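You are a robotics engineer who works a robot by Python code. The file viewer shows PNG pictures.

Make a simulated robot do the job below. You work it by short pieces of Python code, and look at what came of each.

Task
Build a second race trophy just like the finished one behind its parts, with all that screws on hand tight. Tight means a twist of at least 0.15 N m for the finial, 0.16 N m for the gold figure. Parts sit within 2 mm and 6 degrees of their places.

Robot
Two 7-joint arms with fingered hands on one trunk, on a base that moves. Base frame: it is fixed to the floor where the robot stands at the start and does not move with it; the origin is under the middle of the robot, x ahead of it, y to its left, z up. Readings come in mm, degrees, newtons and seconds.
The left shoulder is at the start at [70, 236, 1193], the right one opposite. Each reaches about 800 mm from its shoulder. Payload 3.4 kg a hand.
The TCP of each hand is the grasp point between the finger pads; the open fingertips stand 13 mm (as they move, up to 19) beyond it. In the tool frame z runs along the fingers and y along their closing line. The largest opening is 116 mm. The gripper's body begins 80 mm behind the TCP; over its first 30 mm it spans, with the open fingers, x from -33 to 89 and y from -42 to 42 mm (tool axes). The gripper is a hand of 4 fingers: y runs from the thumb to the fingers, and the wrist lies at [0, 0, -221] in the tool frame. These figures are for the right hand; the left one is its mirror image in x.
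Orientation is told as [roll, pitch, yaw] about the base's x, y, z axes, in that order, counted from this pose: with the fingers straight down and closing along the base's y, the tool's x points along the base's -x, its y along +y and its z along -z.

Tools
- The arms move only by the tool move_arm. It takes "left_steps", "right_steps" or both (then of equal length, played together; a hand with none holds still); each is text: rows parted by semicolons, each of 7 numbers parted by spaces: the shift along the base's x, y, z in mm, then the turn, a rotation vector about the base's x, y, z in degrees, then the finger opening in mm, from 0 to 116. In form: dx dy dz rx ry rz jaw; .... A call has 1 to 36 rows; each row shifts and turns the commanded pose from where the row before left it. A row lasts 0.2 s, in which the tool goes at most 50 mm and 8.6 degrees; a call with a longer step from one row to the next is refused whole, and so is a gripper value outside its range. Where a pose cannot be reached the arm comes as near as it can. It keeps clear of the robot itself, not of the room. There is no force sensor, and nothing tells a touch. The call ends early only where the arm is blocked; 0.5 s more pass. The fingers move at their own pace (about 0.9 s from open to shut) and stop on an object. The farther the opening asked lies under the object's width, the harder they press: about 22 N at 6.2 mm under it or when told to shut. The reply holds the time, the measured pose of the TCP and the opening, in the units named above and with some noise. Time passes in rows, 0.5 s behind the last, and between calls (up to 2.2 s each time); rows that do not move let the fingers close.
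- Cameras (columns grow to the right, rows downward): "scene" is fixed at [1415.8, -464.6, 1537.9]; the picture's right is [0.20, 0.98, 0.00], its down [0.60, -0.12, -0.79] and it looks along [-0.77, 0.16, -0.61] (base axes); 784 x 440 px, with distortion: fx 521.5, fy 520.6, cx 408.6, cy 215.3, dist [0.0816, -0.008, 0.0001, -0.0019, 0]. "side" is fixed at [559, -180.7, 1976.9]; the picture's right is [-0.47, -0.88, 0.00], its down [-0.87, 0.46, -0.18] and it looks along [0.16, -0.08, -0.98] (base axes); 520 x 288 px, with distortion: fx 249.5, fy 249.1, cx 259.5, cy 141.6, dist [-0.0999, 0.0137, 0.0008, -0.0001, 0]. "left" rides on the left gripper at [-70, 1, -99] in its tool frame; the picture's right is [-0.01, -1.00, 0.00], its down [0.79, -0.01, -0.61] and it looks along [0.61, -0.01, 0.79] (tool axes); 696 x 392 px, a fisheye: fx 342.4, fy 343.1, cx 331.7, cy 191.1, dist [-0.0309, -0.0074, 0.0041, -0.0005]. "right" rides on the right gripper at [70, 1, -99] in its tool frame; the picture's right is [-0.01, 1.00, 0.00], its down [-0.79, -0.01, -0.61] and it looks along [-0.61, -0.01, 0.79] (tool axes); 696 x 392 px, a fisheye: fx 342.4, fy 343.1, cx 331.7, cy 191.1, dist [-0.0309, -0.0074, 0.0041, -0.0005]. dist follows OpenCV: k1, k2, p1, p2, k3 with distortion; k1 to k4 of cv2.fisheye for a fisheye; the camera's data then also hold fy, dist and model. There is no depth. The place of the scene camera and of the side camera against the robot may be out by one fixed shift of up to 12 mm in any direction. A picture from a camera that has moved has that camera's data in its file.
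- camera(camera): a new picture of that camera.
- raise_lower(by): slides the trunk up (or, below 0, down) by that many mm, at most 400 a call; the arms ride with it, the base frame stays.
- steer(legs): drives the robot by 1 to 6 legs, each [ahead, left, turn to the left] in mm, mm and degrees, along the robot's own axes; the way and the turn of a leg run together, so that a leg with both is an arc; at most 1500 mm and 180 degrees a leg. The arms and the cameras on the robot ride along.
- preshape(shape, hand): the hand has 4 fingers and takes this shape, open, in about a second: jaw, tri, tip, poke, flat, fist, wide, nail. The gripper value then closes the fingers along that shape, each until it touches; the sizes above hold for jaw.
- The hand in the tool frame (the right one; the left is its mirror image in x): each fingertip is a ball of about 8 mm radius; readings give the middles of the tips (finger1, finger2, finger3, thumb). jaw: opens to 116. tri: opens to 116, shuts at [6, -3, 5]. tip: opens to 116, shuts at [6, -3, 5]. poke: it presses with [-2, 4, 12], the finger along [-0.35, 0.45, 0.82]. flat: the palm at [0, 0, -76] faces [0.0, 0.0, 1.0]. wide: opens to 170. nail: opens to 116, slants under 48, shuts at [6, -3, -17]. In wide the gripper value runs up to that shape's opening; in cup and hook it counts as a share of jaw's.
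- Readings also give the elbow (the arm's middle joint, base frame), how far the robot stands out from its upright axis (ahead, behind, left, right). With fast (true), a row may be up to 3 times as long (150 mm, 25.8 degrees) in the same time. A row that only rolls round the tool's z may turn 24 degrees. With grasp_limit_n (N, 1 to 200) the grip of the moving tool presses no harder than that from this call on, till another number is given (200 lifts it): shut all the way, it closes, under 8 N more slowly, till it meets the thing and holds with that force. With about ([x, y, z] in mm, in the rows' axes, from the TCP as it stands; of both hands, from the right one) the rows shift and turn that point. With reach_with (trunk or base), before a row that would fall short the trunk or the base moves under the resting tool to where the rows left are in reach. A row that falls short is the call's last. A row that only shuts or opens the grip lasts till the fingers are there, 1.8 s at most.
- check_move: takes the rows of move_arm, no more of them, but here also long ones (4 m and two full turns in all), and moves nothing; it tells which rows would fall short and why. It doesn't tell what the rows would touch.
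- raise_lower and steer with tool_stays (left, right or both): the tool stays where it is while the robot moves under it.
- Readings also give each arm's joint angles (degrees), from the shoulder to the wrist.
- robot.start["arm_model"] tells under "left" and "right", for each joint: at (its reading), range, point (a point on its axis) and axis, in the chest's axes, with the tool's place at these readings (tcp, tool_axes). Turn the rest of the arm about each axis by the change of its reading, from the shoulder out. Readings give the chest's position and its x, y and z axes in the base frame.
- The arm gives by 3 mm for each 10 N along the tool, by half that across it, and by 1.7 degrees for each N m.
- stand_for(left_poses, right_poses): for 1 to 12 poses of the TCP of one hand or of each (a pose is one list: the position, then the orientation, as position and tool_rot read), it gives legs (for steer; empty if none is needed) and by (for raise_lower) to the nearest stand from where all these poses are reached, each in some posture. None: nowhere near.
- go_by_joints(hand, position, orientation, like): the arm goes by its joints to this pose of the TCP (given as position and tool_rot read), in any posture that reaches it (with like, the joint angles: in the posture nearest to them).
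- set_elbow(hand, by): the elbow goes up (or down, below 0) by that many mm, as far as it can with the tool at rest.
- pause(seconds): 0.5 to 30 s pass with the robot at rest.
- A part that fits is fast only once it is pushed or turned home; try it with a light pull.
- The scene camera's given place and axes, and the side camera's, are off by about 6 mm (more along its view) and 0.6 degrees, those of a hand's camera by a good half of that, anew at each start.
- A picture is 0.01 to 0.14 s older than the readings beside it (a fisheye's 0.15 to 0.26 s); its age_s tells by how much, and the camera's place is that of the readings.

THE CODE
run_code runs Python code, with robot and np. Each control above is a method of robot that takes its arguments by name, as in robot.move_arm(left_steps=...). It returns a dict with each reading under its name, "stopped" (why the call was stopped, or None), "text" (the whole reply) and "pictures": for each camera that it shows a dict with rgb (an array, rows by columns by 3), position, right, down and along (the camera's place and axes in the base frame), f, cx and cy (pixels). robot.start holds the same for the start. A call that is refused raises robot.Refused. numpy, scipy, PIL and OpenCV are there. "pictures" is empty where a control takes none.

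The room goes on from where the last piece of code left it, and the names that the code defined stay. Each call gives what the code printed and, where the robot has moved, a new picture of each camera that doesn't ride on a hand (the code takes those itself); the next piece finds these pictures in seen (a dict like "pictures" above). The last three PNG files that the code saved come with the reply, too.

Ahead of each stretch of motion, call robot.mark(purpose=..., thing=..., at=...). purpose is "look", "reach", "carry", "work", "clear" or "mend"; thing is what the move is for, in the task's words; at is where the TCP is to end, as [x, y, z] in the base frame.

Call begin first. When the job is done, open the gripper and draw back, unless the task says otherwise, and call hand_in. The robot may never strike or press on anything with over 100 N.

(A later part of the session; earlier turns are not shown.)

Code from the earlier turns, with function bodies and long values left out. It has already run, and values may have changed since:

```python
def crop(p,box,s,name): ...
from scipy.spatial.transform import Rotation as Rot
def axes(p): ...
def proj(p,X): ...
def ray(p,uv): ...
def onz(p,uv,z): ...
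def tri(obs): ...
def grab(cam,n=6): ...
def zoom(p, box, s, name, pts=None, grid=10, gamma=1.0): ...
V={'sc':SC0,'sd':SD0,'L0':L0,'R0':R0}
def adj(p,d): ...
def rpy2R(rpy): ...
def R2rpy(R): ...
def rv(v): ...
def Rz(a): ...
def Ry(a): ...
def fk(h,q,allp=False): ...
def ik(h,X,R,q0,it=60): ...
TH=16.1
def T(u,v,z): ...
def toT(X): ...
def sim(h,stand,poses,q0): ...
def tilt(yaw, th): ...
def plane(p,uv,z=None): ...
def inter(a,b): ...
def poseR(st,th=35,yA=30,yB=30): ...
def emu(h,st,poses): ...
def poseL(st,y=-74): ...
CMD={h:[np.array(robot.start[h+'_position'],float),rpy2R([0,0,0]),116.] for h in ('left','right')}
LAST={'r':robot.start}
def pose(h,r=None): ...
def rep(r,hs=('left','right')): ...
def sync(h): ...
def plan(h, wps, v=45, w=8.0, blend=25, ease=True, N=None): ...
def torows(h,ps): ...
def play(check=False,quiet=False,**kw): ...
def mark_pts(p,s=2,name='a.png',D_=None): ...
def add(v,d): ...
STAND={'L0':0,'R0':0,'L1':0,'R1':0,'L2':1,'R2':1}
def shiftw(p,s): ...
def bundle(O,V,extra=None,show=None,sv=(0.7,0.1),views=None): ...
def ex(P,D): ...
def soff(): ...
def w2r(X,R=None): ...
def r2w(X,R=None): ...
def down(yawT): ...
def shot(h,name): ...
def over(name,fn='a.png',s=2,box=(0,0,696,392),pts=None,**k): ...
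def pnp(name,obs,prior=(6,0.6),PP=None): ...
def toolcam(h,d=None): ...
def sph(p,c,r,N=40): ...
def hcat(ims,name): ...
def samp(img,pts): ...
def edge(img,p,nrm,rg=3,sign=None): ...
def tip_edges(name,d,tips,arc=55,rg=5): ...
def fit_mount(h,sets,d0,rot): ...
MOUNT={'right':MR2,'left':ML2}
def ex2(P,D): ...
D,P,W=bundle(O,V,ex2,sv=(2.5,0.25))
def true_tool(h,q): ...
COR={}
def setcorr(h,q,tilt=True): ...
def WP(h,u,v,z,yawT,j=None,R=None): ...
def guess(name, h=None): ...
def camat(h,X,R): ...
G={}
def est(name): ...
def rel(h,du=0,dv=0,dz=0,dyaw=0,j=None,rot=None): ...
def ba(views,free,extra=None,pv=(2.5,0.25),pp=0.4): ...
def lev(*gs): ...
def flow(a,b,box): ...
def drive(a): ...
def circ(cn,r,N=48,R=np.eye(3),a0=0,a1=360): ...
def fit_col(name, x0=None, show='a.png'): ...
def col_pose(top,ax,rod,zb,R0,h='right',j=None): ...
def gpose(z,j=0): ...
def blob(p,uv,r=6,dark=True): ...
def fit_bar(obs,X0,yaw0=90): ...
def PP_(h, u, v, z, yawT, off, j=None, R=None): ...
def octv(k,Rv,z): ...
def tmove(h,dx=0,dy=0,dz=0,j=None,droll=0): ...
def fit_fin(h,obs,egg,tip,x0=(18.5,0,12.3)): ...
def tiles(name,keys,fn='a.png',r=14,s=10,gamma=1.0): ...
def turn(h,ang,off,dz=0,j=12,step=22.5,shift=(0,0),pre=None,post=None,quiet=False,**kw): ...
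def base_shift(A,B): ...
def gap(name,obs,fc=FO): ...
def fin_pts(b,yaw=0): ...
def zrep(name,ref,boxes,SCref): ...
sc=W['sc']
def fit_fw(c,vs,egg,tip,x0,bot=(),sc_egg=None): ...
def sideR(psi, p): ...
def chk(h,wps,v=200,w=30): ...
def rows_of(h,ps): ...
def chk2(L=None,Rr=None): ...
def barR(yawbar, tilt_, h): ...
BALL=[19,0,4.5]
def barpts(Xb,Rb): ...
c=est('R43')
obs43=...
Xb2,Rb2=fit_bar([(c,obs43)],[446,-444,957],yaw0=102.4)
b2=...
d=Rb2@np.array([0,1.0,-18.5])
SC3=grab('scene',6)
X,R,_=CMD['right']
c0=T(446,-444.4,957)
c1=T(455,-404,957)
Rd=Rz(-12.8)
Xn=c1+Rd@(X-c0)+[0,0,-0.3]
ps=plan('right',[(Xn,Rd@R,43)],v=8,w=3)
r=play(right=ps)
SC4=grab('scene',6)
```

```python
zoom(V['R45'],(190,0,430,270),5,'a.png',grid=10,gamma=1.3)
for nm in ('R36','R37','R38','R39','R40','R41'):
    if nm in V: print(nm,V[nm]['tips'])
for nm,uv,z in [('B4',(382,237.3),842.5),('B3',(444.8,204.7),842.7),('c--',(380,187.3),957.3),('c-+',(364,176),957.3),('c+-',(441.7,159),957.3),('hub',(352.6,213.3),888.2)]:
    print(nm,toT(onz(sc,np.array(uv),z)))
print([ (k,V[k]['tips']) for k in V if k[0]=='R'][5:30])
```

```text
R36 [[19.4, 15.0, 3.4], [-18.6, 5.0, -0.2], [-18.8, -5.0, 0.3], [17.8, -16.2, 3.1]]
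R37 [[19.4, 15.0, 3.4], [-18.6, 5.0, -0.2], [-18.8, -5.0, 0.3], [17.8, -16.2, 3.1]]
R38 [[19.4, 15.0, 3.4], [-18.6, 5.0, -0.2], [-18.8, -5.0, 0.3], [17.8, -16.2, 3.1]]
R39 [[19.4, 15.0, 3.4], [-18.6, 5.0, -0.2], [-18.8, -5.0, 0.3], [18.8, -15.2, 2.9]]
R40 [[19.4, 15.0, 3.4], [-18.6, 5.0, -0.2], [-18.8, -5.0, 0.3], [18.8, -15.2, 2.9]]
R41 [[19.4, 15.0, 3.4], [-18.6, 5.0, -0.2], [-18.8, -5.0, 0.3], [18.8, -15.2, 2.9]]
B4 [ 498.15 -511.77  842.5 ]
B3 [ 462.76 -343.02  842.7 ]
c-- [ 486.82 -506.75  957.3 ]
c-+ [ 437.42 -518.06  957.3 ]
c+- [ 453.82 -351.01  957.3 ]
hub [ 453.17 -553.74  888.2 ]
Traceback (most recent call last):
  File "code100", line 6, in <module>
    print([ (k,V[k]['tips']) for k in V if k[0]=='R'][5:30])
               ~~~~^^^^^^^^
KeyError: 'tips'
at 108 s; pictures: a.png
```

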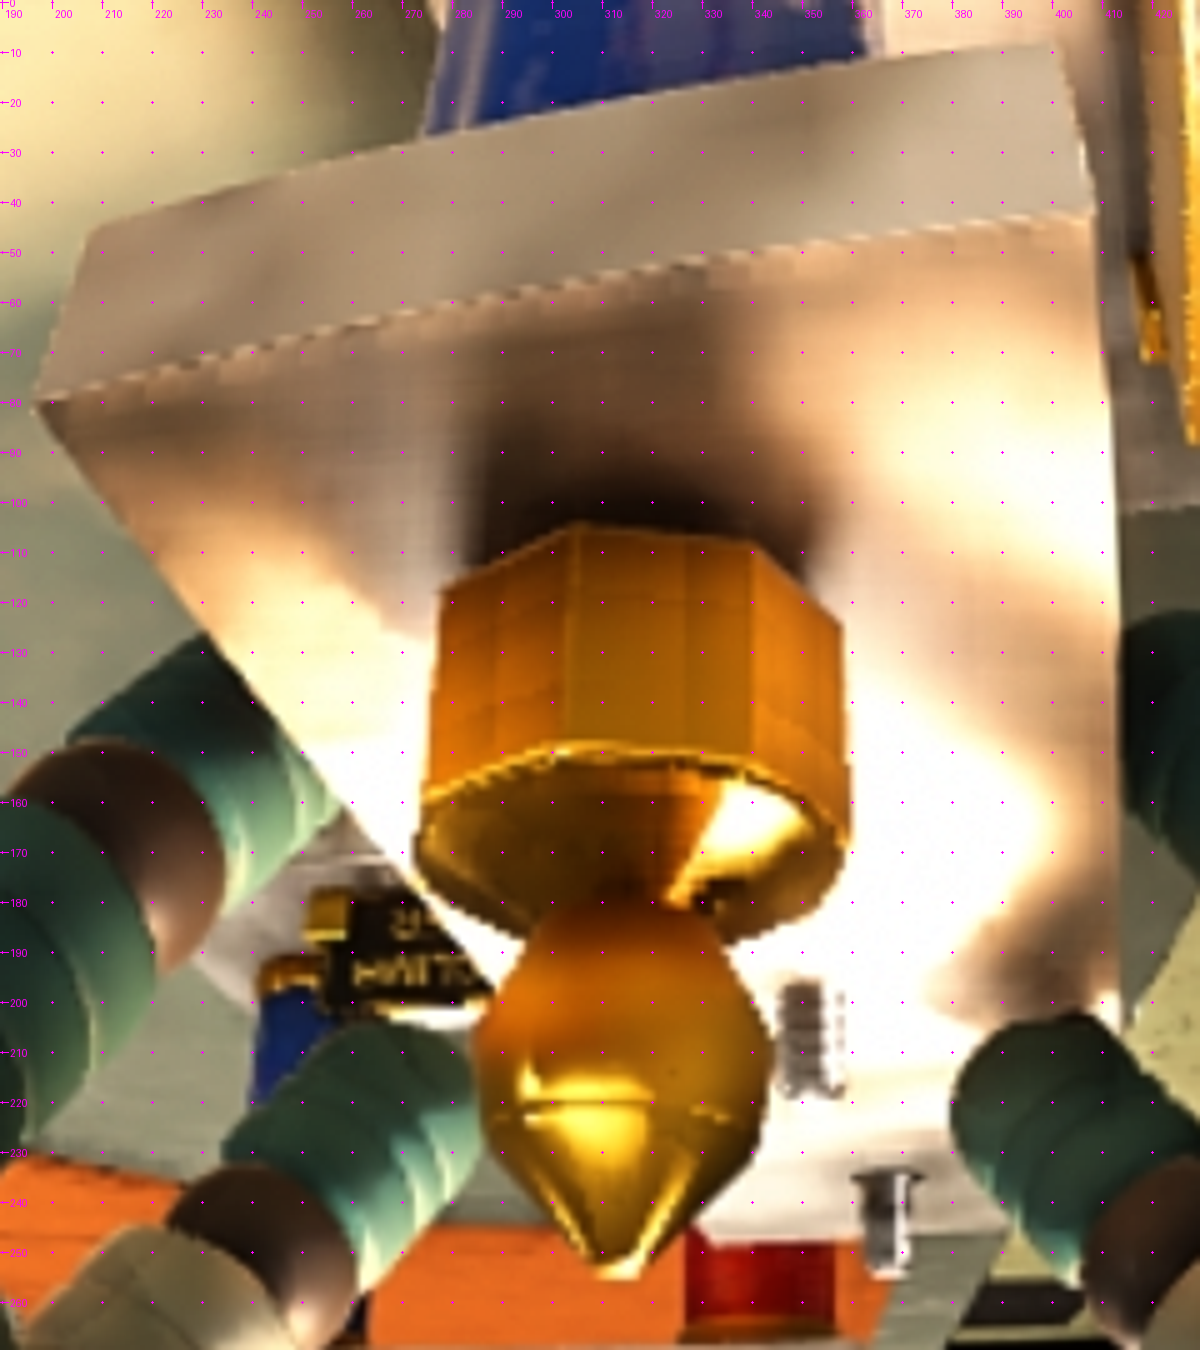

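```python
for k in V:
    if 'tips' in V[k]: print(k,V[k]['tips'])
c=est('R45')
Xb,Rb=fit_bar([(c,{'c--':(196.3,80.5),'c-+':(408.8,42),'b--':(207.2,45.3),'b-+':(400.5,7.8),'c++':(391.3,246.3),'st':(352,217.5),'rA':(366.5,254)})],[446,-434,957],yaw0=102)
X,R=true_tool('right',c)
for t in V['R45']['tips']: print('tip in bar',Rb.T@(X+R@np.array(t)-Xb))
b2,Rf2=fit_fw(c,[(274.2,160),(302.3,148.3),(340,152.3),(359.7,166)],None,(313,255.5),[457,-488,962],bot=[(278,117.7),(304.5,104),(340,107.7),(357.7,124.5)])
print('in bar',Rb.T@(b2-Xb))
print(robot.start['text'])
```

```text
L1 [[-19.4, 52.8, 4.4], [18.6, 53.1, 4.8], [19.4, -52.8, 5.1], [-19.1, -53.2, 4.6]]
R1 [[18.8, 66.2, 4.9], [-19.1, 66.4, 5.2], [-19.3, -66.1, 5.5], [19.5, -66.4, 6.0]]
L2 [[-19.4, 52.8, 4.4], [18.6, 53.1, 4.8], [19.4, -52.8, 5.1], [-19.1, -53.2, 4.6]]
R2 [[18.8, 66.2, 4.9], [-19.1, 66.4, 5.2], [-19.3, -66.1, 5.5], [19.5, -66.4, 6.0]]
R3 [[18.8, 66.2, 4.9], [-19.1, 66.4, 5.2], [-19.3, -66.1, 5.5], [19.5, -66.4, 6.0]]
R4 [[18.6, 22.2, 5.3], [-19.5, 21.7, 5.3], [-18.5, -22.1, 5.1], [19.4, -20.1, 5.1]]
R5 [[18.9, 5.7, 3.9], [-18.9, 6.5, 4.3], [-18.5, -6.2, 3.9], [19.1, -4.9, 3.3]]
R6 [[18.9, 5.7, 3.9], [-18.9, 6.5, 4.3], [-18.5, -6.2, 3.9], [19.1, -4.9, 3.3]]
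R7 [[18.9, 5.7, 3.9], [-18.9, 6.5, 4.3], [-18.5, -6.2, 3.9], [19.1, -4.9, 3.3]]
R8 [[18.9, 5.7, 3.9], [-18.9, 6.5, 4.3], [-18.5, -6.2, 3.9], [19.1, -4.9, 3.3]]
R9 [[18.9, 5.7, 3.9], [-18.9, 6.5, 4.3], [-18.5, -6.2, 3.9], [19.1, -4.9, 3.3]]
R10 [[18.1, 27.9, 4.8], [-19.6, 27.7, 4.2], [-19.0, -28.0, 4.5], [18.7, -28.4, 4.9]]
R11 [[19.3, 39.1, 3.7], [-19.1, 38.8, 4.2], [-18.7, -39.3, 3.8], [19.1, -39.2, 4.3]]
R12 [[19.2, 32.3, 4.3], [-19.2, 33.0, 4.0], [-19.1, -32.3, 3.9], [18.1, -33.6, 5.1]]
R13 [[18.4, 12.7, 4.3], [-18.4, 15.8, 3.9], [-18.8, -17.7, 5.2], [19.1, -13.4, 4.0]]
R14 [[19.1, 10.3, 2.7], [-18.6, 13.6, 4.4], [-19.0, -16.1, 3.5], [18.9, -10.5, 2.8]]
R15 [[19.1, 10.3, 2.7], [-18.6, 13.6, 4.4], [-19.0, -16.1, 3.5], [18.9, -10.5, 2.8]]
R16 [[18.4, 8.7, 3.3], [-18.6, 13.6, 4.4], [-19.0, -16.1, 3.5], [18.9, -10.5, 2.8]]
R17 [[19.3, 37.7, 4.7], [-19.7, 37.7, 4.3], [-18.7, -38.3, 4.9], [18.1, -38.1, 5.1]]
R18 [[19.5, 32.1, 4.1], [-19.1, 31.3, 3.9], [-18.8, -32.4, 3.5], [18.4, -31.5, 5.0]]
R19 [[19.4, 13.3, 4.0], [-18.8, 12.3, 3.9], [-18.9, -10.2, 4.3], [19.2, -10.4, 4.9]]
R20 [[19.4, 12.9, 3.2], [-18.8, 12.3, 3.9], [-18.9, -12.1, 4.8], [19.2, -10.4, 4.9]]
R21 [[18.2, 13.1, 3.9], [-18.8, 12.3, 3.9], [-19.2, -11.7, 4.5], [19.2, -10.4, 4.9]]
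L3 [[-19.4, 52.8, 4.4], [18.6, 53.1, 4.8], [19.4, -52.8, 5.1], [-19.1, -53.2, 4.6]]
L4 [[-18.2, 46.3, 4.1], [18.6, 45.3, 4.0], [18.6, -47.1, 4.2], [-18.6, -45.8, 3.8]]
R22 [[19.1, 66.1, 4.7], [-18.7, 66.1, 4.6], [-19.0, -66.8, 5.1], [18.1, -65.9, 5.0]]
L5 [[-19.1, 41.6, 5.3], [18.9, 42.2, 4.2], [19.4, -41.4, 4.6], [-19.1, -41.7, 4.6]]
L6 [[-19.3, 30.8, 4.6], [19.7, 30.3, 4.8], [18.3, -29.8, 3.0], [-18.9, -31.7, 4.2]]
L7 [[-19.3, 30.8, 4.6], [19.7, 30.3, 4.8], [18.3, -29.8, 3.0], [-18.7, -31.2, 4.2]]
R23 [[19.1, 66.1, 4.7], [-18.7, 66.1, 4.6], [-19.0, -66.8, 5.1], [18.1, -65.9, 5.0]]
L8 [[-19.3, 30.8, 4.6], [19.7, 30.3, 4.8], [18.3, -29.8, 3.0], [-18.7, -31.2, 4.2]]
R24 [[19.1, 66.1, 4.7], [-18.7, 66.1, 4.6], [-19.0, -66.8, 5.1], [18.1, -65.9, 5.0]]
L9 [[-19.3, 30.8, 4.6], [19.7, 30.3, 4.8], [18.3, -29.8, 3.0], [-18.7, -31.2, 4.2]]
R25 [[19.1, 66.1, 4.7], [-18.7, 66.1, 4.6], [-19.0, -66.8, 5.1], [18.1, -65.9, 5.0]]
L10 [[-19.3, 30.8, 4.6], [19.7, 30.3, 4.8], [18.3, -29.8, 3.0], [-18.7, -31.2, 4.2]]
R26 [[19.1, 66.1, 4.7], [-18.7, 66.1, 4.6], [-19.0, -66.8, 5.1], [18.1, -65.9, 5.0]]
R27 [[19.1, 66.1, 4.7], [-18.7, 66.1, 4.6], [-19.0, -66.8, 5.1], [18.1, -65.9, 5.0]]
R28 [[19.1, 66.1, 4.7], [-18.7, 66.1, 4.6], [-19.0, -66.8, 5.1], [18.1, -65.9, 5.0]]
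R29 [[18.9, 28.0, 5.6], [-18.4, 27.4, 4.9], [-19.8, -27.9, 5.2], [17.9, -27.7, 4.8]]
R30 [[18.2, 24.2, 5.5], [-19.1, 24.5, 5.0], [-19.1, -25.1, 5.6], [17.8, -24.5, 4.9]]
R31 [[19.2, 23.9, 5.2], [-19.5, 24.1, 5.0], [-18.4, -24.6, 4.3], [17.9, -24.7, 5.6]]
R32 [[19.4, 15.0, 3.4], [-18.6, 5.0, -0.2], [-18.8, -5.0, 0.3], [18.3, -14.8, 2.3]]
R33 [[19.4, 15.0, 3.4], [-18.6, 5.0, -0.2], [-18.8, -5.0, 0.3], [18.3, -14.8, 2.3]]
R34 [[19.4, 15.0, 3.4], [-18.6, 5.0, -0.2], [-18.8, -5.0, 0.3], [17.8, -16.2, 3.1]]
R35 [[19.4, 15.0, 3.4], [-18.6, 5.0, -0.2], [-18.8, -5.0, 0.3], [17.8, -16.2, 3.1]]
R36 [[19.4, 15.0, 3.4], [-18.6, 5.0, -0.2], [-18.8, -5.0, 0.3], [17.8, -16.2, 3.1]]
R37 [[19.4, 15.0, 3.4], [-18.6, 5.0, -0.2], [-18.8, -5.0, 0.3], [17.8, -16.2, 3.1]]
R38 [[19.4, 15.0, 3.4], [-18.6, 5.0, -0.2], [-18.8, -5.0, 0.3], [17.8, -16.2, 3.1]]
R39 [[19.4, 15.0, 3.4], [-18.6, 5.0, -0.2], [-18.8, -5.0, 0.3], [18.8, -15.2, 2.9]]
R40 [[19.4, 15.0, 3.4], [-18.6, 5.0, -0.2], [-18.8, -5.0, 0.3], [18.8, -15.2, 2.9]]
R41 [[19.4, 15.0, 3.4], [-18.6, 5.0, -0.2], [-18.8, -5.0, 0.3], [18.8, -15.2, 2.9]]
R42 [[19.5, 14.1, 5.7], [-19.1, 13.4, 4.1], [-18.8, -14.2, 4.4], [17.7, -14.6, 4.5]]
R43 [[18.9, 41.1, 5.1], [-19.3, 41.0, 4.7], [-19.5, -40.2, 3.8], [18.5, -40.3, 5.3]]
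R44 [[19.2, 32.0, 3.7], [-19.3, 15.4, 0.9], [-19.3, -15.1, 2.0], [18.3, -31.3, 3.9]]
R45 [[19.1, 33.1, 3.4], [-18.7, 19.2, 1.8], [-19.3, -19.4, 2.0], [18.3, -31.3, 3.9]]
bar [ 446.89 -431.51  956.19   -0.41    0.12   -0.92] holes [ 436.32 -377.53  956.08] [ 457.46 -485.48  956.3 ] [{'c--': [0.3, 0.4], 'c-+': [0.3, 0.0], 'b--': [1.3, -0.5], 'b-+': [-0.6, -0.6], 'c++': [19.5, -3.7], 'st': [-0.5, 1.8], 'rA': [0.1, -0.6]}]
tip in bar [-26.91  31.66  -5.9 ]
tip in bar [ 2.24 11.39 13.17]
tip in bar [ -4.85 -26.56  13.  ]
tip in bar [-38.85 -31.63  -6.42]
finial [ 458.27 -488.38  961.54  -11.47   -4.28   -0.58] rms 1.3807412084516721
in bar [-58.02  -0.27   5.23]
clock: 0.0
left_position: [544.8, 45.7, 1062.9]
left_tool_rot: [0.1, 0.1, 0.0]
left_opening: 116.0
left_shape: jaw
left_fingertips: [[-19.6, 65.9, 4.9], [19.1, 66.3, 5.0], [18.9, -66.2, 4.7], [-19.5, -66.1, 5.4]]
left_joint angles: [99.8, 13.1, -88.0, 65.6, -83.0, 97.8, -36.9]
left_elbow: [338.9, 269.2, 1240.7]
right_position: [323.9, -354.6, 1145.5]
right_tool_rot: [0.2, 0.0, 0.2]
right_opening: 116.0
right_shape: jaw
right_fingertips: [[18.8, 66.2, 4.9], [-19.1, 66.4, 5.2], [-19.3, -66.1, 5.5], [19.5, -66.4, 6.0]]
right_joint angles: [19.7, 105.3, 9.1, 122.7, 118.9, -105.4, -54.9]
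right_elbow: [70.7, -500.5, 1274.9]
trunk travel left (down, up): [-700.0, 240.0]
robot x, y, heading: [-1.6, 4.1, -0.0]
stands out: [640.0, 263.0, 335.0, 573.0]
chest position: [2.7, -0.7, 1193.4]
chest axes: [[1.0, 0.0, -0.0025], [0.0, 1.0, 0.0013], [0.0025, -0.0013, 1.0]]
at 108 s; pictures: none, as the robot has not moved
```

```python
setcorr('right',est('R45'))
yb=101.1; Rh=barR(yb,28,'right'); gp=toT(Xb+Rb@[-62,0,-6.5])
w=PP_('right',*gp,0,BALL,64,R=Rh); X,R,_=CMD['right']
ps=[(X,R,64)]+plan('right',[w],v=14,w=6,ease=False); ps=[(a,b_,64) for a,b_,j in ps]+[(w[0],w[1],22)]
robot.mark(purpose='mend',thing='trophy',at=[float(a) for a in w[0]])
r=play(right=ps); print(r['right_fingertips'])
shot('right','R46'); G['R46']=guess('R46')
over('R46','a.png',pts=barpts(Xb,Rb))
```

```text
true TCP [ 454.25 -448.99  962.1 ] rot(T) [ -0.03 -27.98  89.57] cmd-true [-1.4   0.7  -1.61] [ 0.12 -0.07 -0.3 ]
t 110.8 stopped None
right T [ 456.63 -478.81  963.8 ] rot [-0.1, -28.1, 116.8] open 36.8 q [57.0, 82.0, -62.7, 126.9, 107.4, -73.3, -150.9] | meas-cmd [ 2.   -1.55  2.7 ] [-0.   -0.   -0.15]
[[19.3, 31.8, 4.9], [-19.2, 4.2, -1.4], [-19.2, -6.0, -1.7], [18.1, -29.5, 4.3]]
R46 cam in tool [ 68.74   1.65 -98.83] axes [[-0.0112, 0.9999, 0.0026], [-0.7943, -0.0073, -0.6075], [-0.6074, -0.0089, 0.7943]]
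at 111 s; pictures: scene, side, a.png
```

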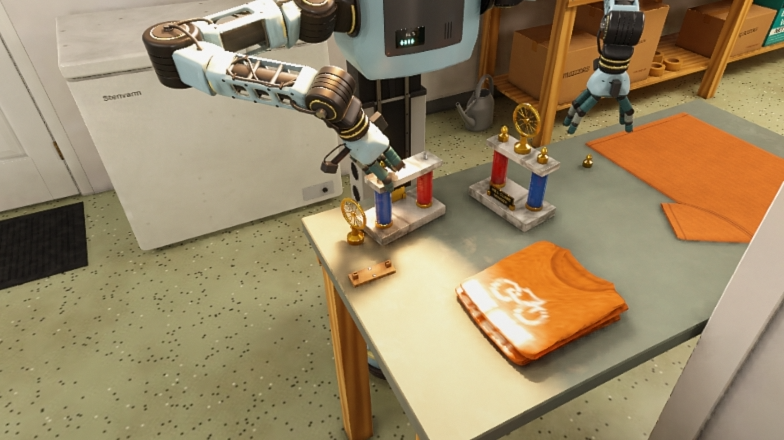

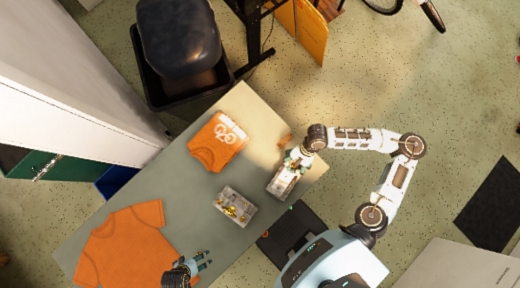

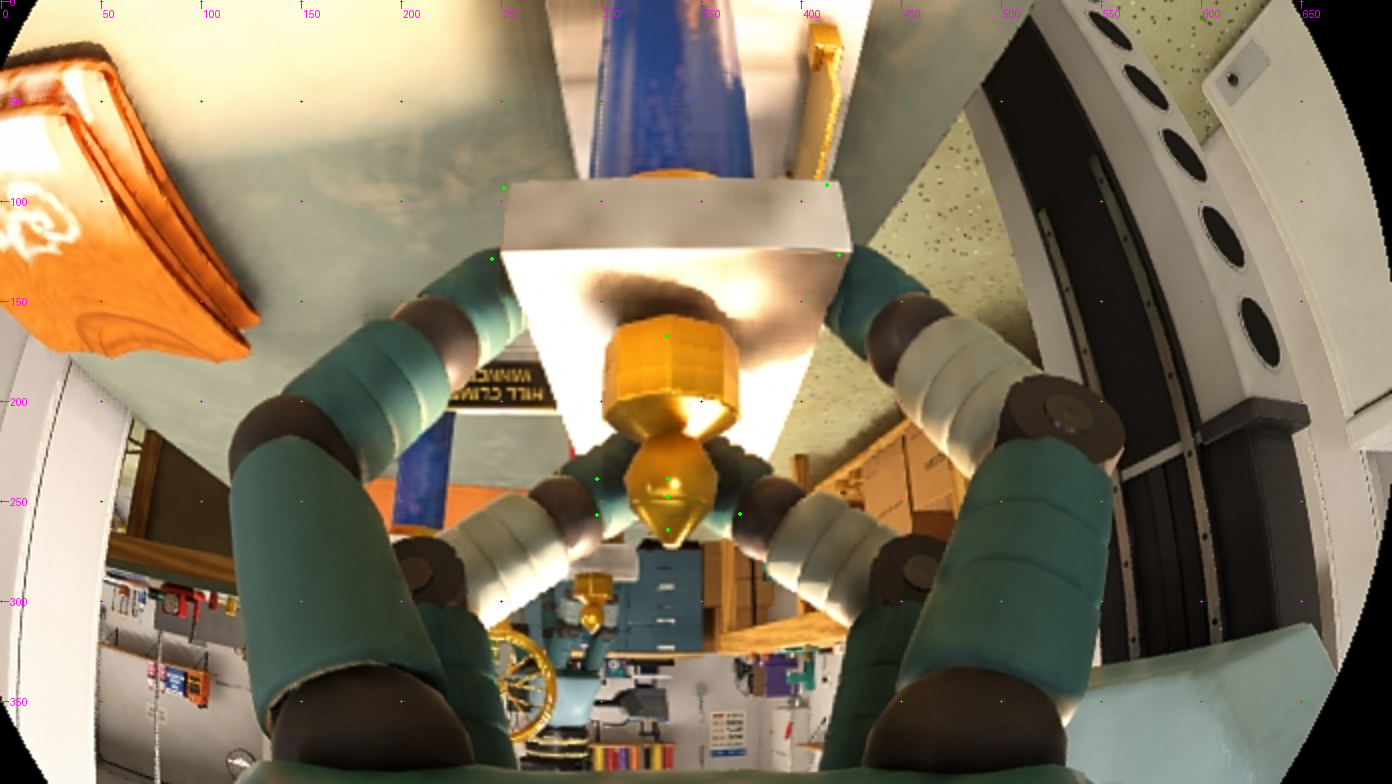

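```python
w=rel('right',du=-3,dv=31,dz=0.3)
ps=plan('right',[w],v=5.5)
robot.mark(purpose='mend',thing='trophy',at=[float(a) for a in w[0]])
r=play(right=ps); print(r['right_fingertips'])
shot('right','R47'); G['R47']=guess('R47')
over('R47','a.png',pts=[P[k] for k in ('tab1','M1','M2','Mt1','Mt2','mhub')])
SC5=grab('scene',6); zoom(SC5,(330,110,480,260),6,'b.png',pts=proj(sc,[P[k] for k in ('B1','B2','B3','B4','rAt','barc--','barc-+','barc++','barc+-','barst')]))
shot('left','L11'); G['L11']=guess('L11'); over('L11','c.png')
```

```text
t 112.7 stopped None
right T [ 452.36 -451.04  964.3 ] rot [-0.1, -27.8, 116.7] open 36.8 q [57.3, 77.5, -62.7, 129.1, 103.8, -73.3, -144.1] | meas-cmd [ 0.73 -4.77  2.9 ] [-0.27 -0.14 -0.25]
[[19.3, 31.8, 4.9], [-19.2, 4.2, -1.4], [-19.2, -6.0, -1.7], [18.1, -29.5, 4.3]]
R47 cam in tool [ 69.38  -0.99 -99.21] axes [[-0.0065, 1.0, 0.0], [-0.7954, -0.0051, -0.606], [-0.606, -0.0039, 0.7954]]
L11 cam in tool [-68.97   0.16 -99.08] axes [[-0.0098, -0.9999, -0.0021], [0.7936, -0.0066, -0.6084], [0.6083, -0.0076, 0.7936]]
at 113 s; pictures: scene, side, a.png, b.png, c.png
```

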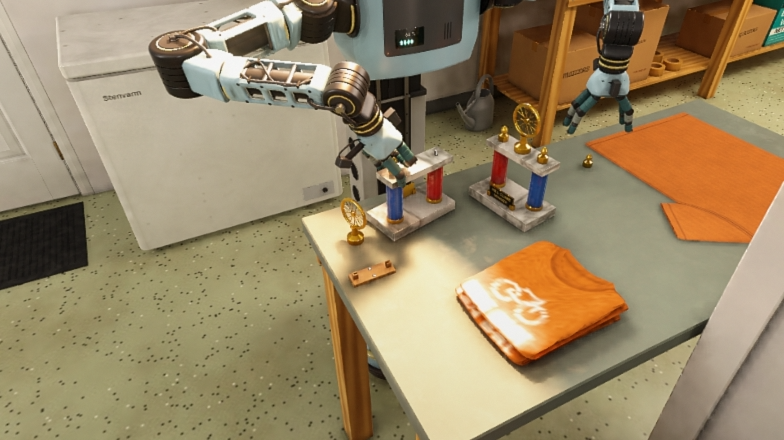

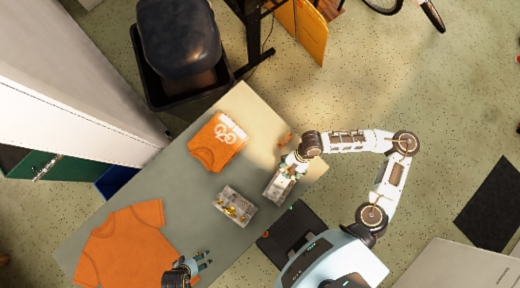

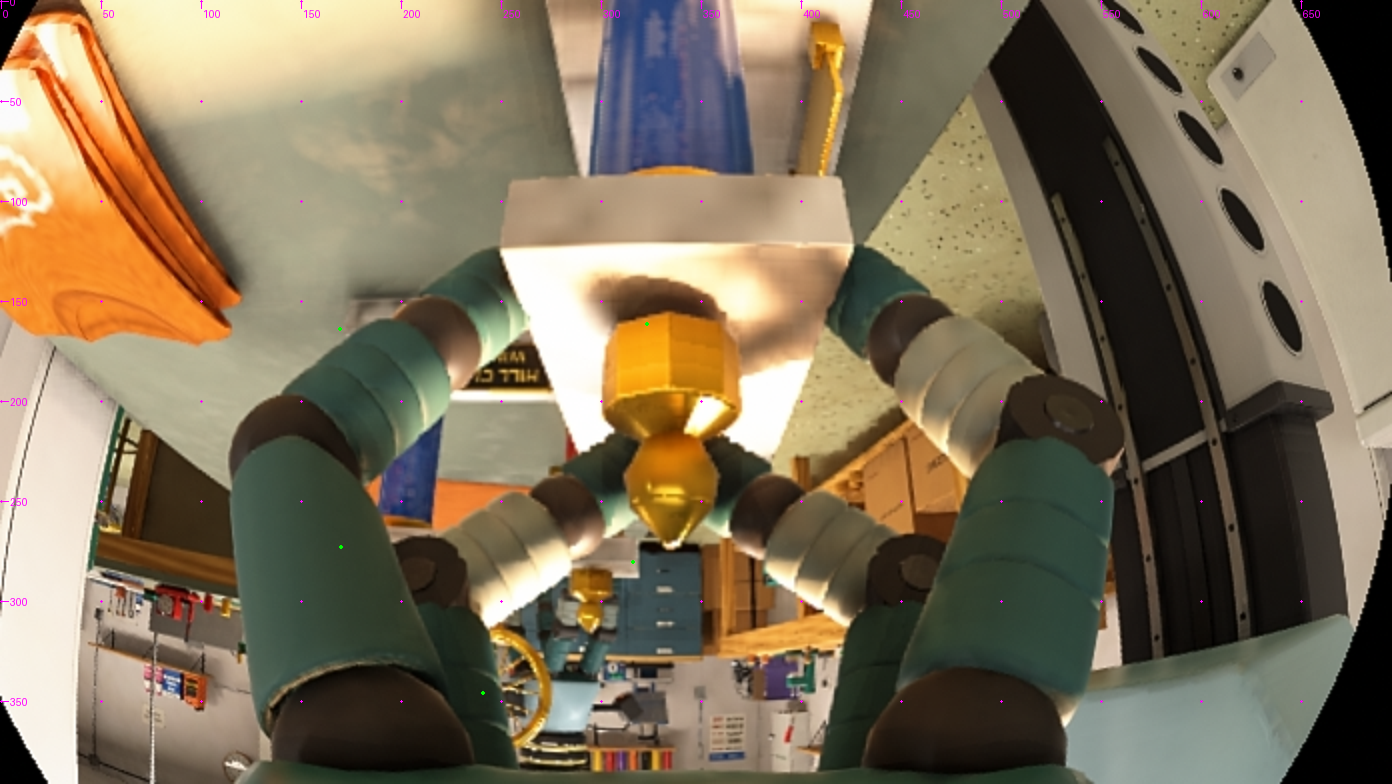

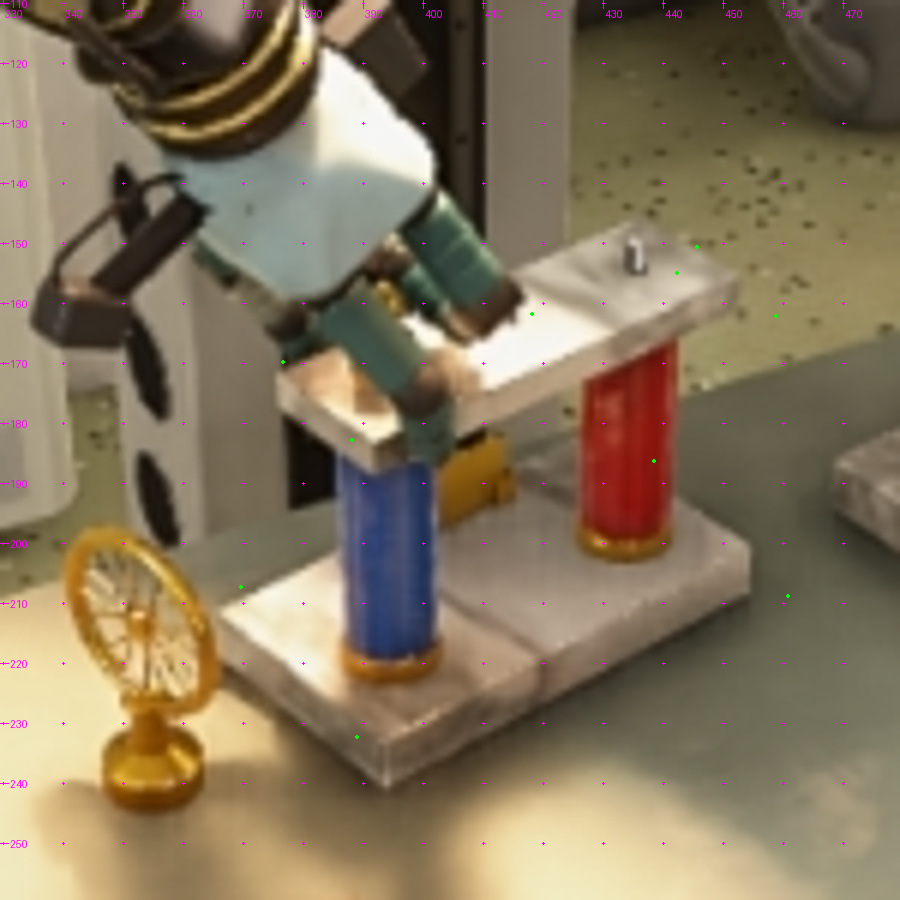

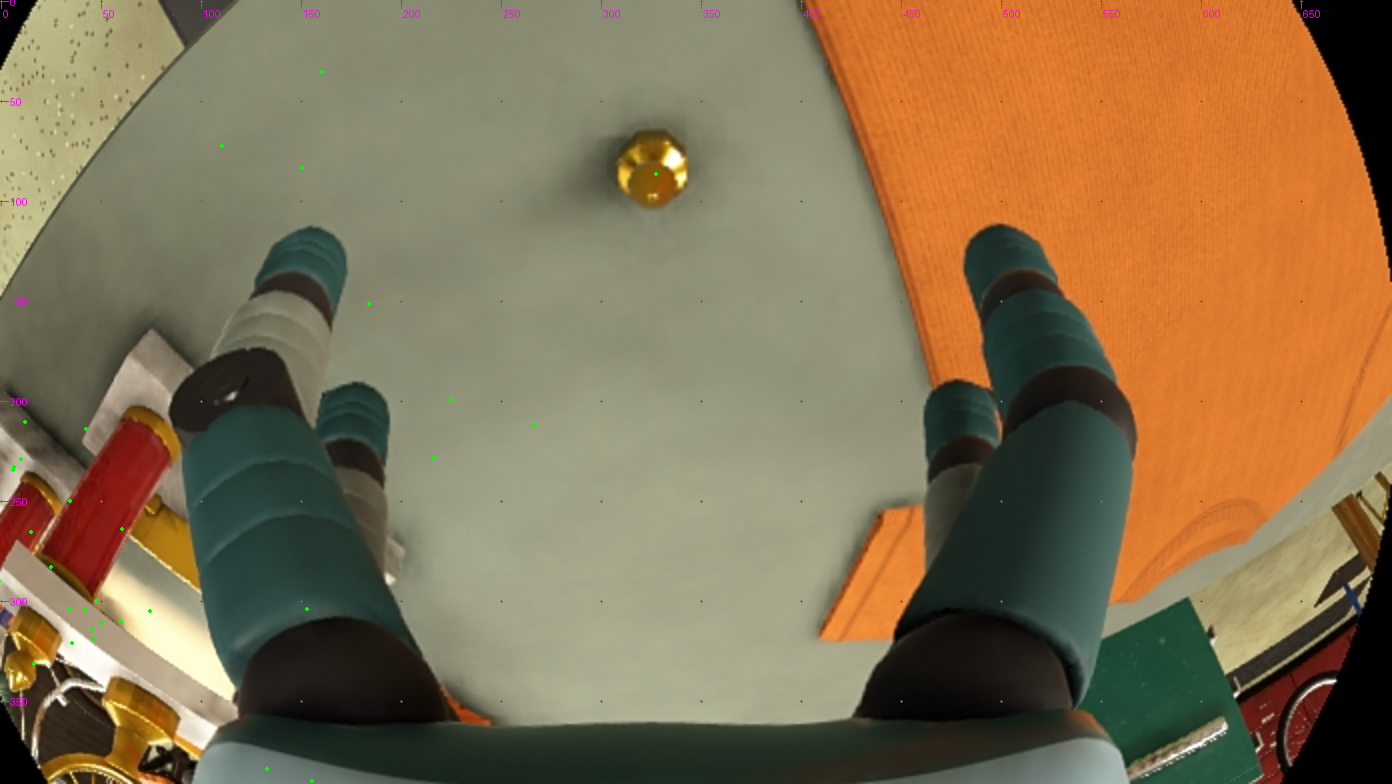

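```python
tiles('L11',['M1','Mt1','mhub','f2b'],'a.png',r=20,s=7)
zoom(V['L11'],(300,55,355,110),16,'b.png',grid=5)
print(MOUNT)
for nm,uv,z in [('B1',(363.8,211),842.5),('B4',(394,232),842.5),('B3',(454.5,200),842.7),('c--',(393,182.5),957.3),('c-+',(375.6,170.8),957.3),('c+-',(453.2,155.2),957.3),('c++',(435,146.3),957.3),('rA',(435.3,149.6),968)]:
    print(nm,toT(onz(sc,np.array(uv),z)))
```

```text
{'right': array([-0.65, -4.95, -4.67,  0.  ,  0.  , -0.15]), 'left': array([ 1.93,  0.42, -3.1 ,  0.  ,  0.  ,  0.62])}
B1 [ 401.19 -509.02  842.5 ]
B4 [ 494.44 -482.86  842.5 ]
B3 [ 457.8 -315.1  842.7]
c-- [ 483.81 -477.65  957.3 ]
c-+ [ 431.04 -490.1   957.3 ]
c+- [ 452.13 -322.3   957.3 ]
c++ [ 403.32 -337.8   957.3 ]
rA [ 430.7  -353.27  968.  ]
at 113 s; pictures: a.png, b.png
```

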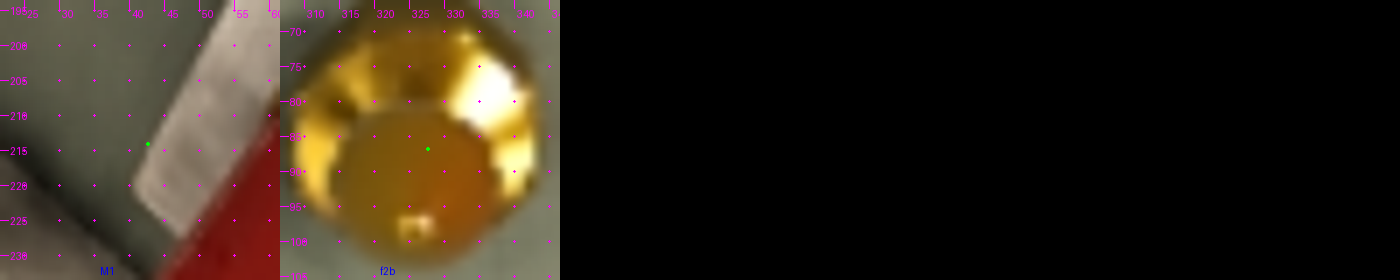

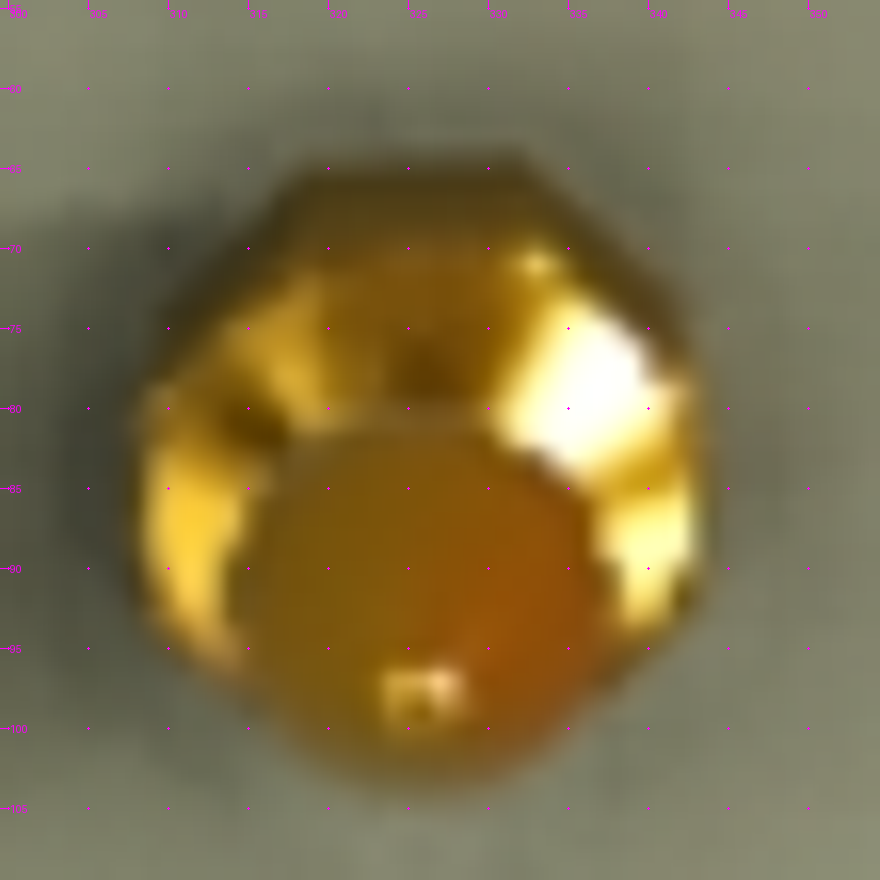

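```python
P['M4']=P['M1']+T(*(95.4*np.array([np.cos(np.radians(100.6)),np.sin(np.radians(100.6))])),0); P['M4b']=P['M4']+[0,0,-23.5]
P['Mt4']=P['Mt1']+T(*(52*np.array([np.cos(np.radians(99.9)),np.sin(np.radians(99.9))])),0); P['Mt4b']=P['Mt4']+[0,0,-14]
over('L11','a.png',s=6,box=(0,150,130,392),pts=[P[k] for k in ('M1','M4','M4b','Mt1','Mt4','Mt4b','mhub')],grid=10)
c=est('L11')
b3,Rf3=fit_fw(c,[(332.8,70),(318.6,70.3),(308.3,79.6),(343,79),(343.5,92.3),(308.5,93)],(325.5,92.6),(325.7,98.3),[459,69,819],bot=[(318.5,64.4),(332,64.0)])
print(LAST['r']['left_position'],toT(np.array(LAST['r']['left_position'])),toT(CMD['left'][0]))
```

```text
finial [458.53  68.37 830.51  20.64  -0.21   0.14] rms 0.48146046906033313
[421.8, 192.7, 934.4] [458.7   68.17 934.4 ] [456.8   72.27 934.64]
at 113 s; pictures: a.png
```

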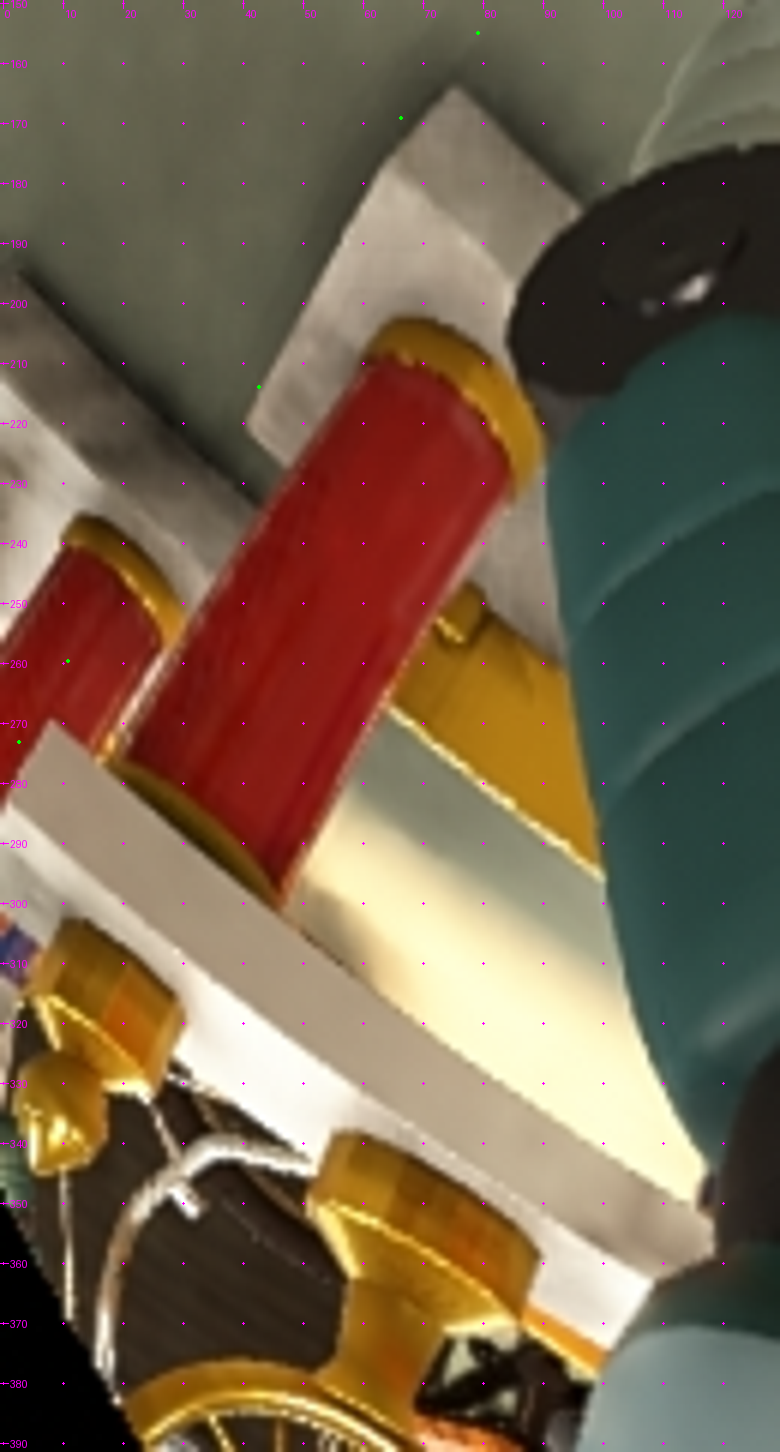

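```python
add('L11',{'M1':(40.2,220.5),'M4':(63.2,176.7),'M4b':(75.3,163.8),'Mt4b':(7.8,269),'f2b':(325.5,92.6)})
P['f2b']=T(459,69.4,819.1+23.35)
ba(['L11'],[],pv=(10,0.4),pp=0.7); c=W['L11']
b3,Rf3=fit_fw(c,[(332.8,70),(318.6,70.3),(308.3,79.6),(343,79),(343.5,92.3),(308.5,93)],(325.5,92.6),(325.7,98.3),[459,69,819],bot=[(318.5,64.4),(332,64.0)])
for k in V:
    if k[0]=='L' and k in W and 'tcp' in V[k]:
        X,R=true_tool('left',W[k]); print(k,STAND.get(k),toT(X),'true-read',toT(X-V[k]['tcp'][0]),toT(np.degrees(Rot.from_matrix(R@V[k]['tcp'][1].T).as_rotvec())),V[k]['q'])
```

```text
L11 d [-0.91  1.81 -6.52] TCP [457.76  71.27 933.27] [ -0.11  -0.17 154.75] {}
  M4b [ 410.05 -166.6   819.76] [ 0.7  -0.55  0.77]
finial [457.09  70.51 823.79  20.38  -0.04   0.17] rms 0.48126814460935263
L2 1 [ 497.67  -39.78 1143.74] true-read [-2.74  1.41  1.14] [ 0.23  0.13 -0.31] [110.3, 59.2, -81.4, 113.4, -69.2, 109.1, -31.4]
L3 1 [ 503.15  -41.42 1144.39] true-read [ 0.47 -1.98  2.39] [0.4  0.1  0.02] [109.9, 58.8, -81.2, 113.3, -69.5, 109.1, -31.2]
L4 1 [455.37 -41.68 876.49] true-read [ 0.62  2.26 -1.51] [0.09 0.31 0.1 ] [77.8, 68.3, -99.4, 130.5, -107.6, 77.0, -28.7]
L5 1 [454.68 -44.28 834.76] true-read [ 0.24  1.85 -1.74] [0.04 0.21 0.05] [72.8, 65.8, -100.7, 127.2, -112.7, 73.4, -27.9]
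L10 1 [ 455.59 -406.64  959.92] true-read [2.07 0.39 2.52] [-0.65  0.19  0.88] [96.9, -9.0, -98.6, 85.4, -82.7, 80.7, 93.4]
L11 1 [457.76  71.27 933.27] true-read [-0.94  3.1  -1.13] [-0.27 -0.35  0.25] [89.8, 89.1, -98.1, 129.2, -95.5, 83.9, 105.2]
at 113 s; pictures: none, as the robot has not moved
```

```python
setcorr('left',W['L11']); COR['left']=(COR['left'][0]+[0,0,1.5],COR['left'][1])
FL=np.array([-19.1,0,13.3])
w=PP_('left',457.3,70.7,819.1+22,155.2,FL,34)
ps=plan('left',[w],v=22)
ps=[(X,R,max(34,116-28*(i+1))) for i,(X,R,j) in enumerate(ps)]
robot.mark(purpose='reach',thing='finial',at=[float(a) for a in w[0]])
r=play(left=ps); print(r['left_fingertips'])
shot('left','L12'); G['L12']=guess('L12')
over('L12','a.png',pts=fin_pts(T(457.3,70.7,819.1),TH+20.4))
zoom(V['L12'],(290,80,380,175),10,'b.png',grid=5)
```

```text
true TCP [457.76  71.27 933.27] rot(T) [ -0.11  -0.17 154.75] cmd-true [-0.95  1.01  1.38] [ 0.29 -0.22 -0.4 ]
t 114.8 stopped None
left T [474.04  58.95 857.5 ] rot [-0.4, -0.2, 170.6] open 34.9 q [80.8, 81.4, -103.1, 122.1, -103.6, 72.3, 107.7] | meas-cmd [ 0.36 -4.74  0.22] [ 0.09  0.27 -0.3 ]
[[-19.4, 25.1, 4.6], [18.3, 24.6, 5.6], [19.2, -24.9, 4.8], [-19.0, -25.0, 4.3]]
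L12 cam in tool [-69.63  -0.38 -99.56] axes [[-0.0075, -1.0, 0.0022], [0.7952, -0.0073, -0.6063], [0.6063, -0.0028, 0.7952]]
at 115 s; pictures: scene, side, a.png, b.png
```

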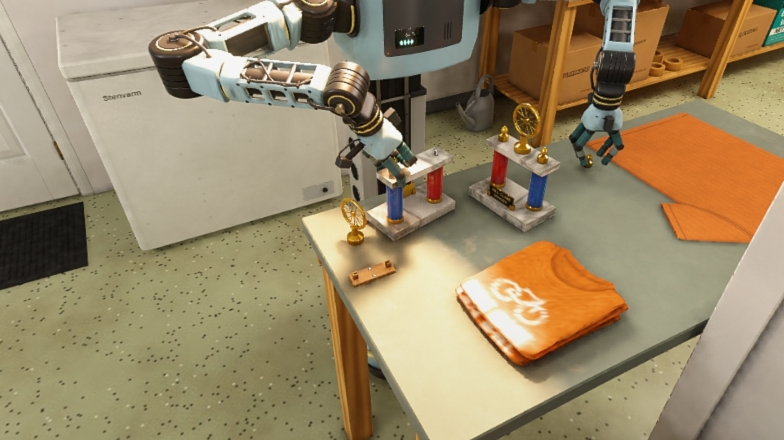

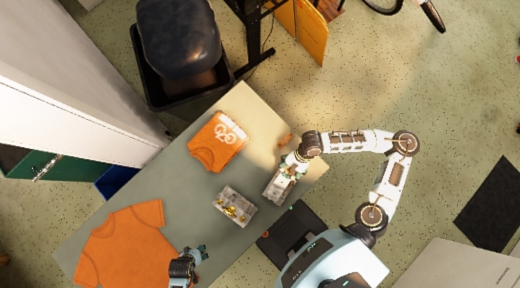

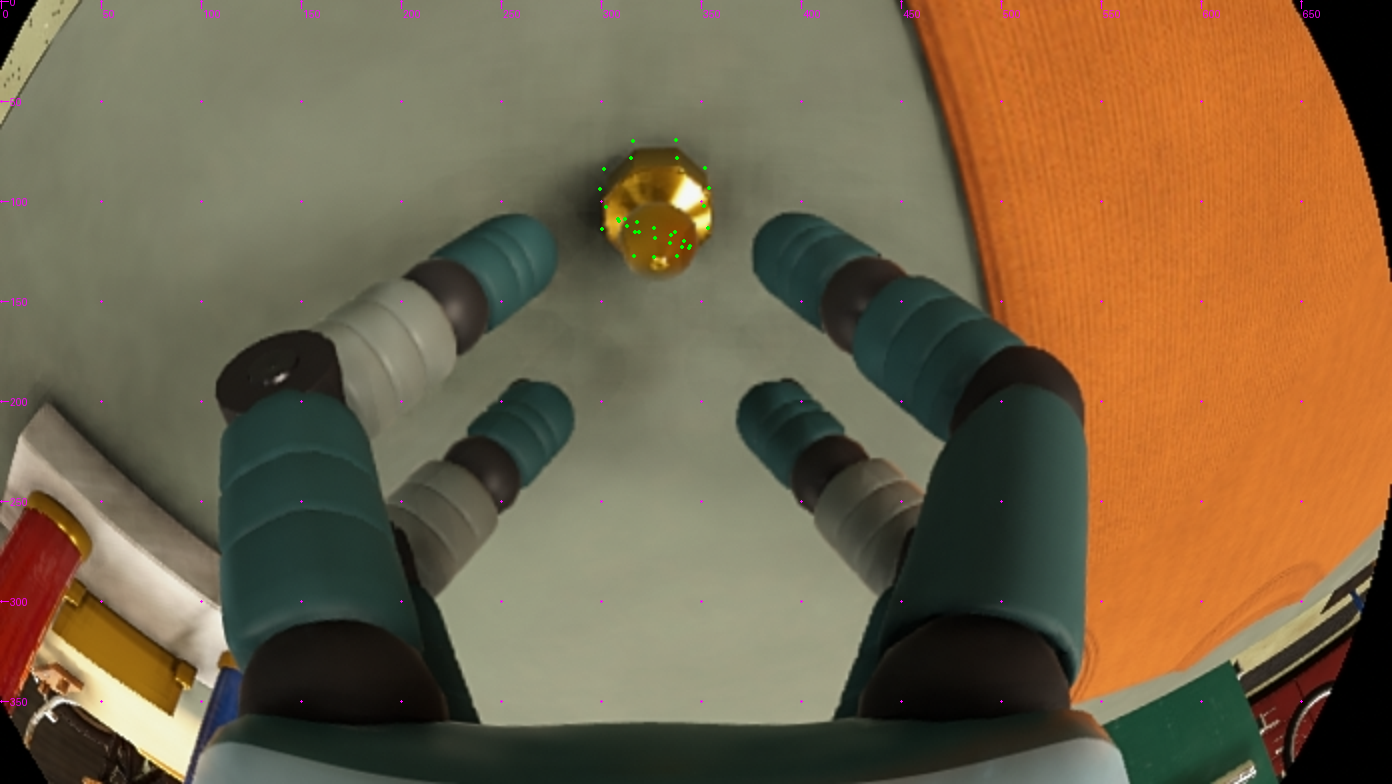

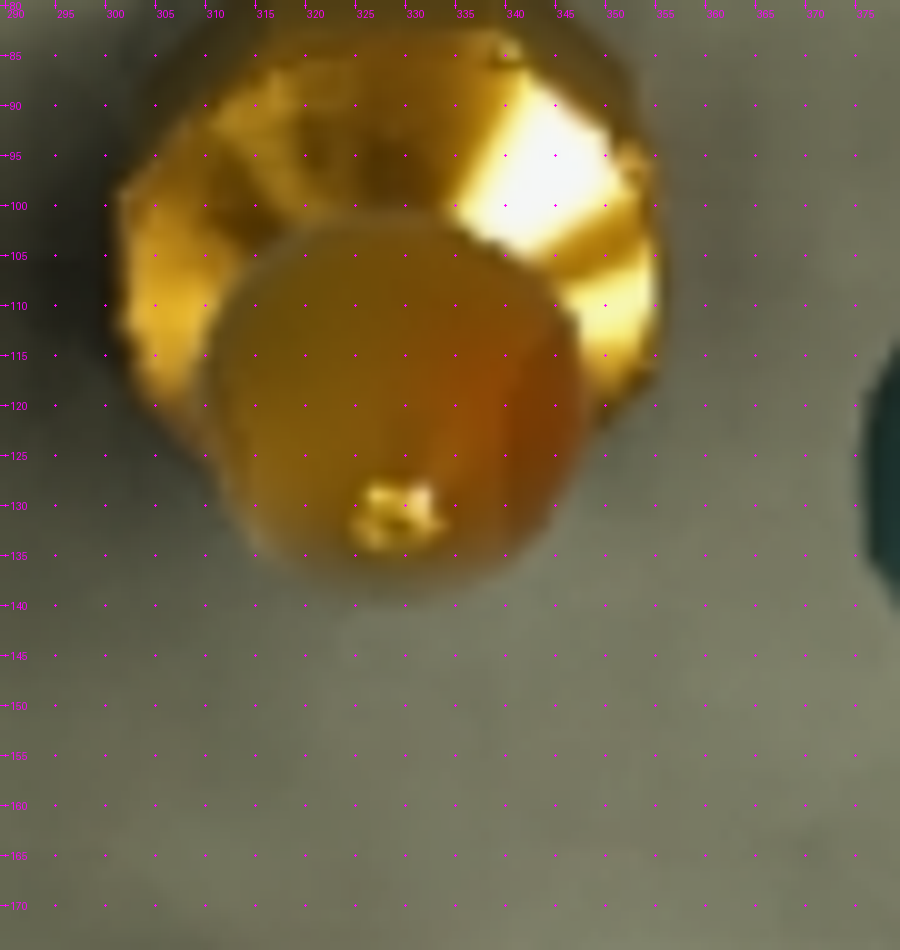

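```python
hcat([zoom(V['L12'],(0,190,45,235),12,None,grid=5,pts=proj(est('L12'),[P['M4'],P['M4b']])),zoom(V['L12'],(295,65,362,145),10,None,grid=5,gamma=0.7)],'a.png')
c=est('L12')
b3,Rf3=fit_fw(c,[(340,82.8),(317,83.3),(301,98.5),(355,95.7),(355.6,117)],(328.6,119.9),(329.2,131.2),[459,69,819],bot=[(317,73.8),(338.5,73.3)])
X,R=true_tool('left',c); print('in tool',R.T@(b3-X))
```

```text
finial [459.28  70.56 819.04  21.77  -0.52  -0.24] rms 0.7960606994479466
in tool [-17.24  -0.71  35.36]
at 115 s; pictures: a.png
```

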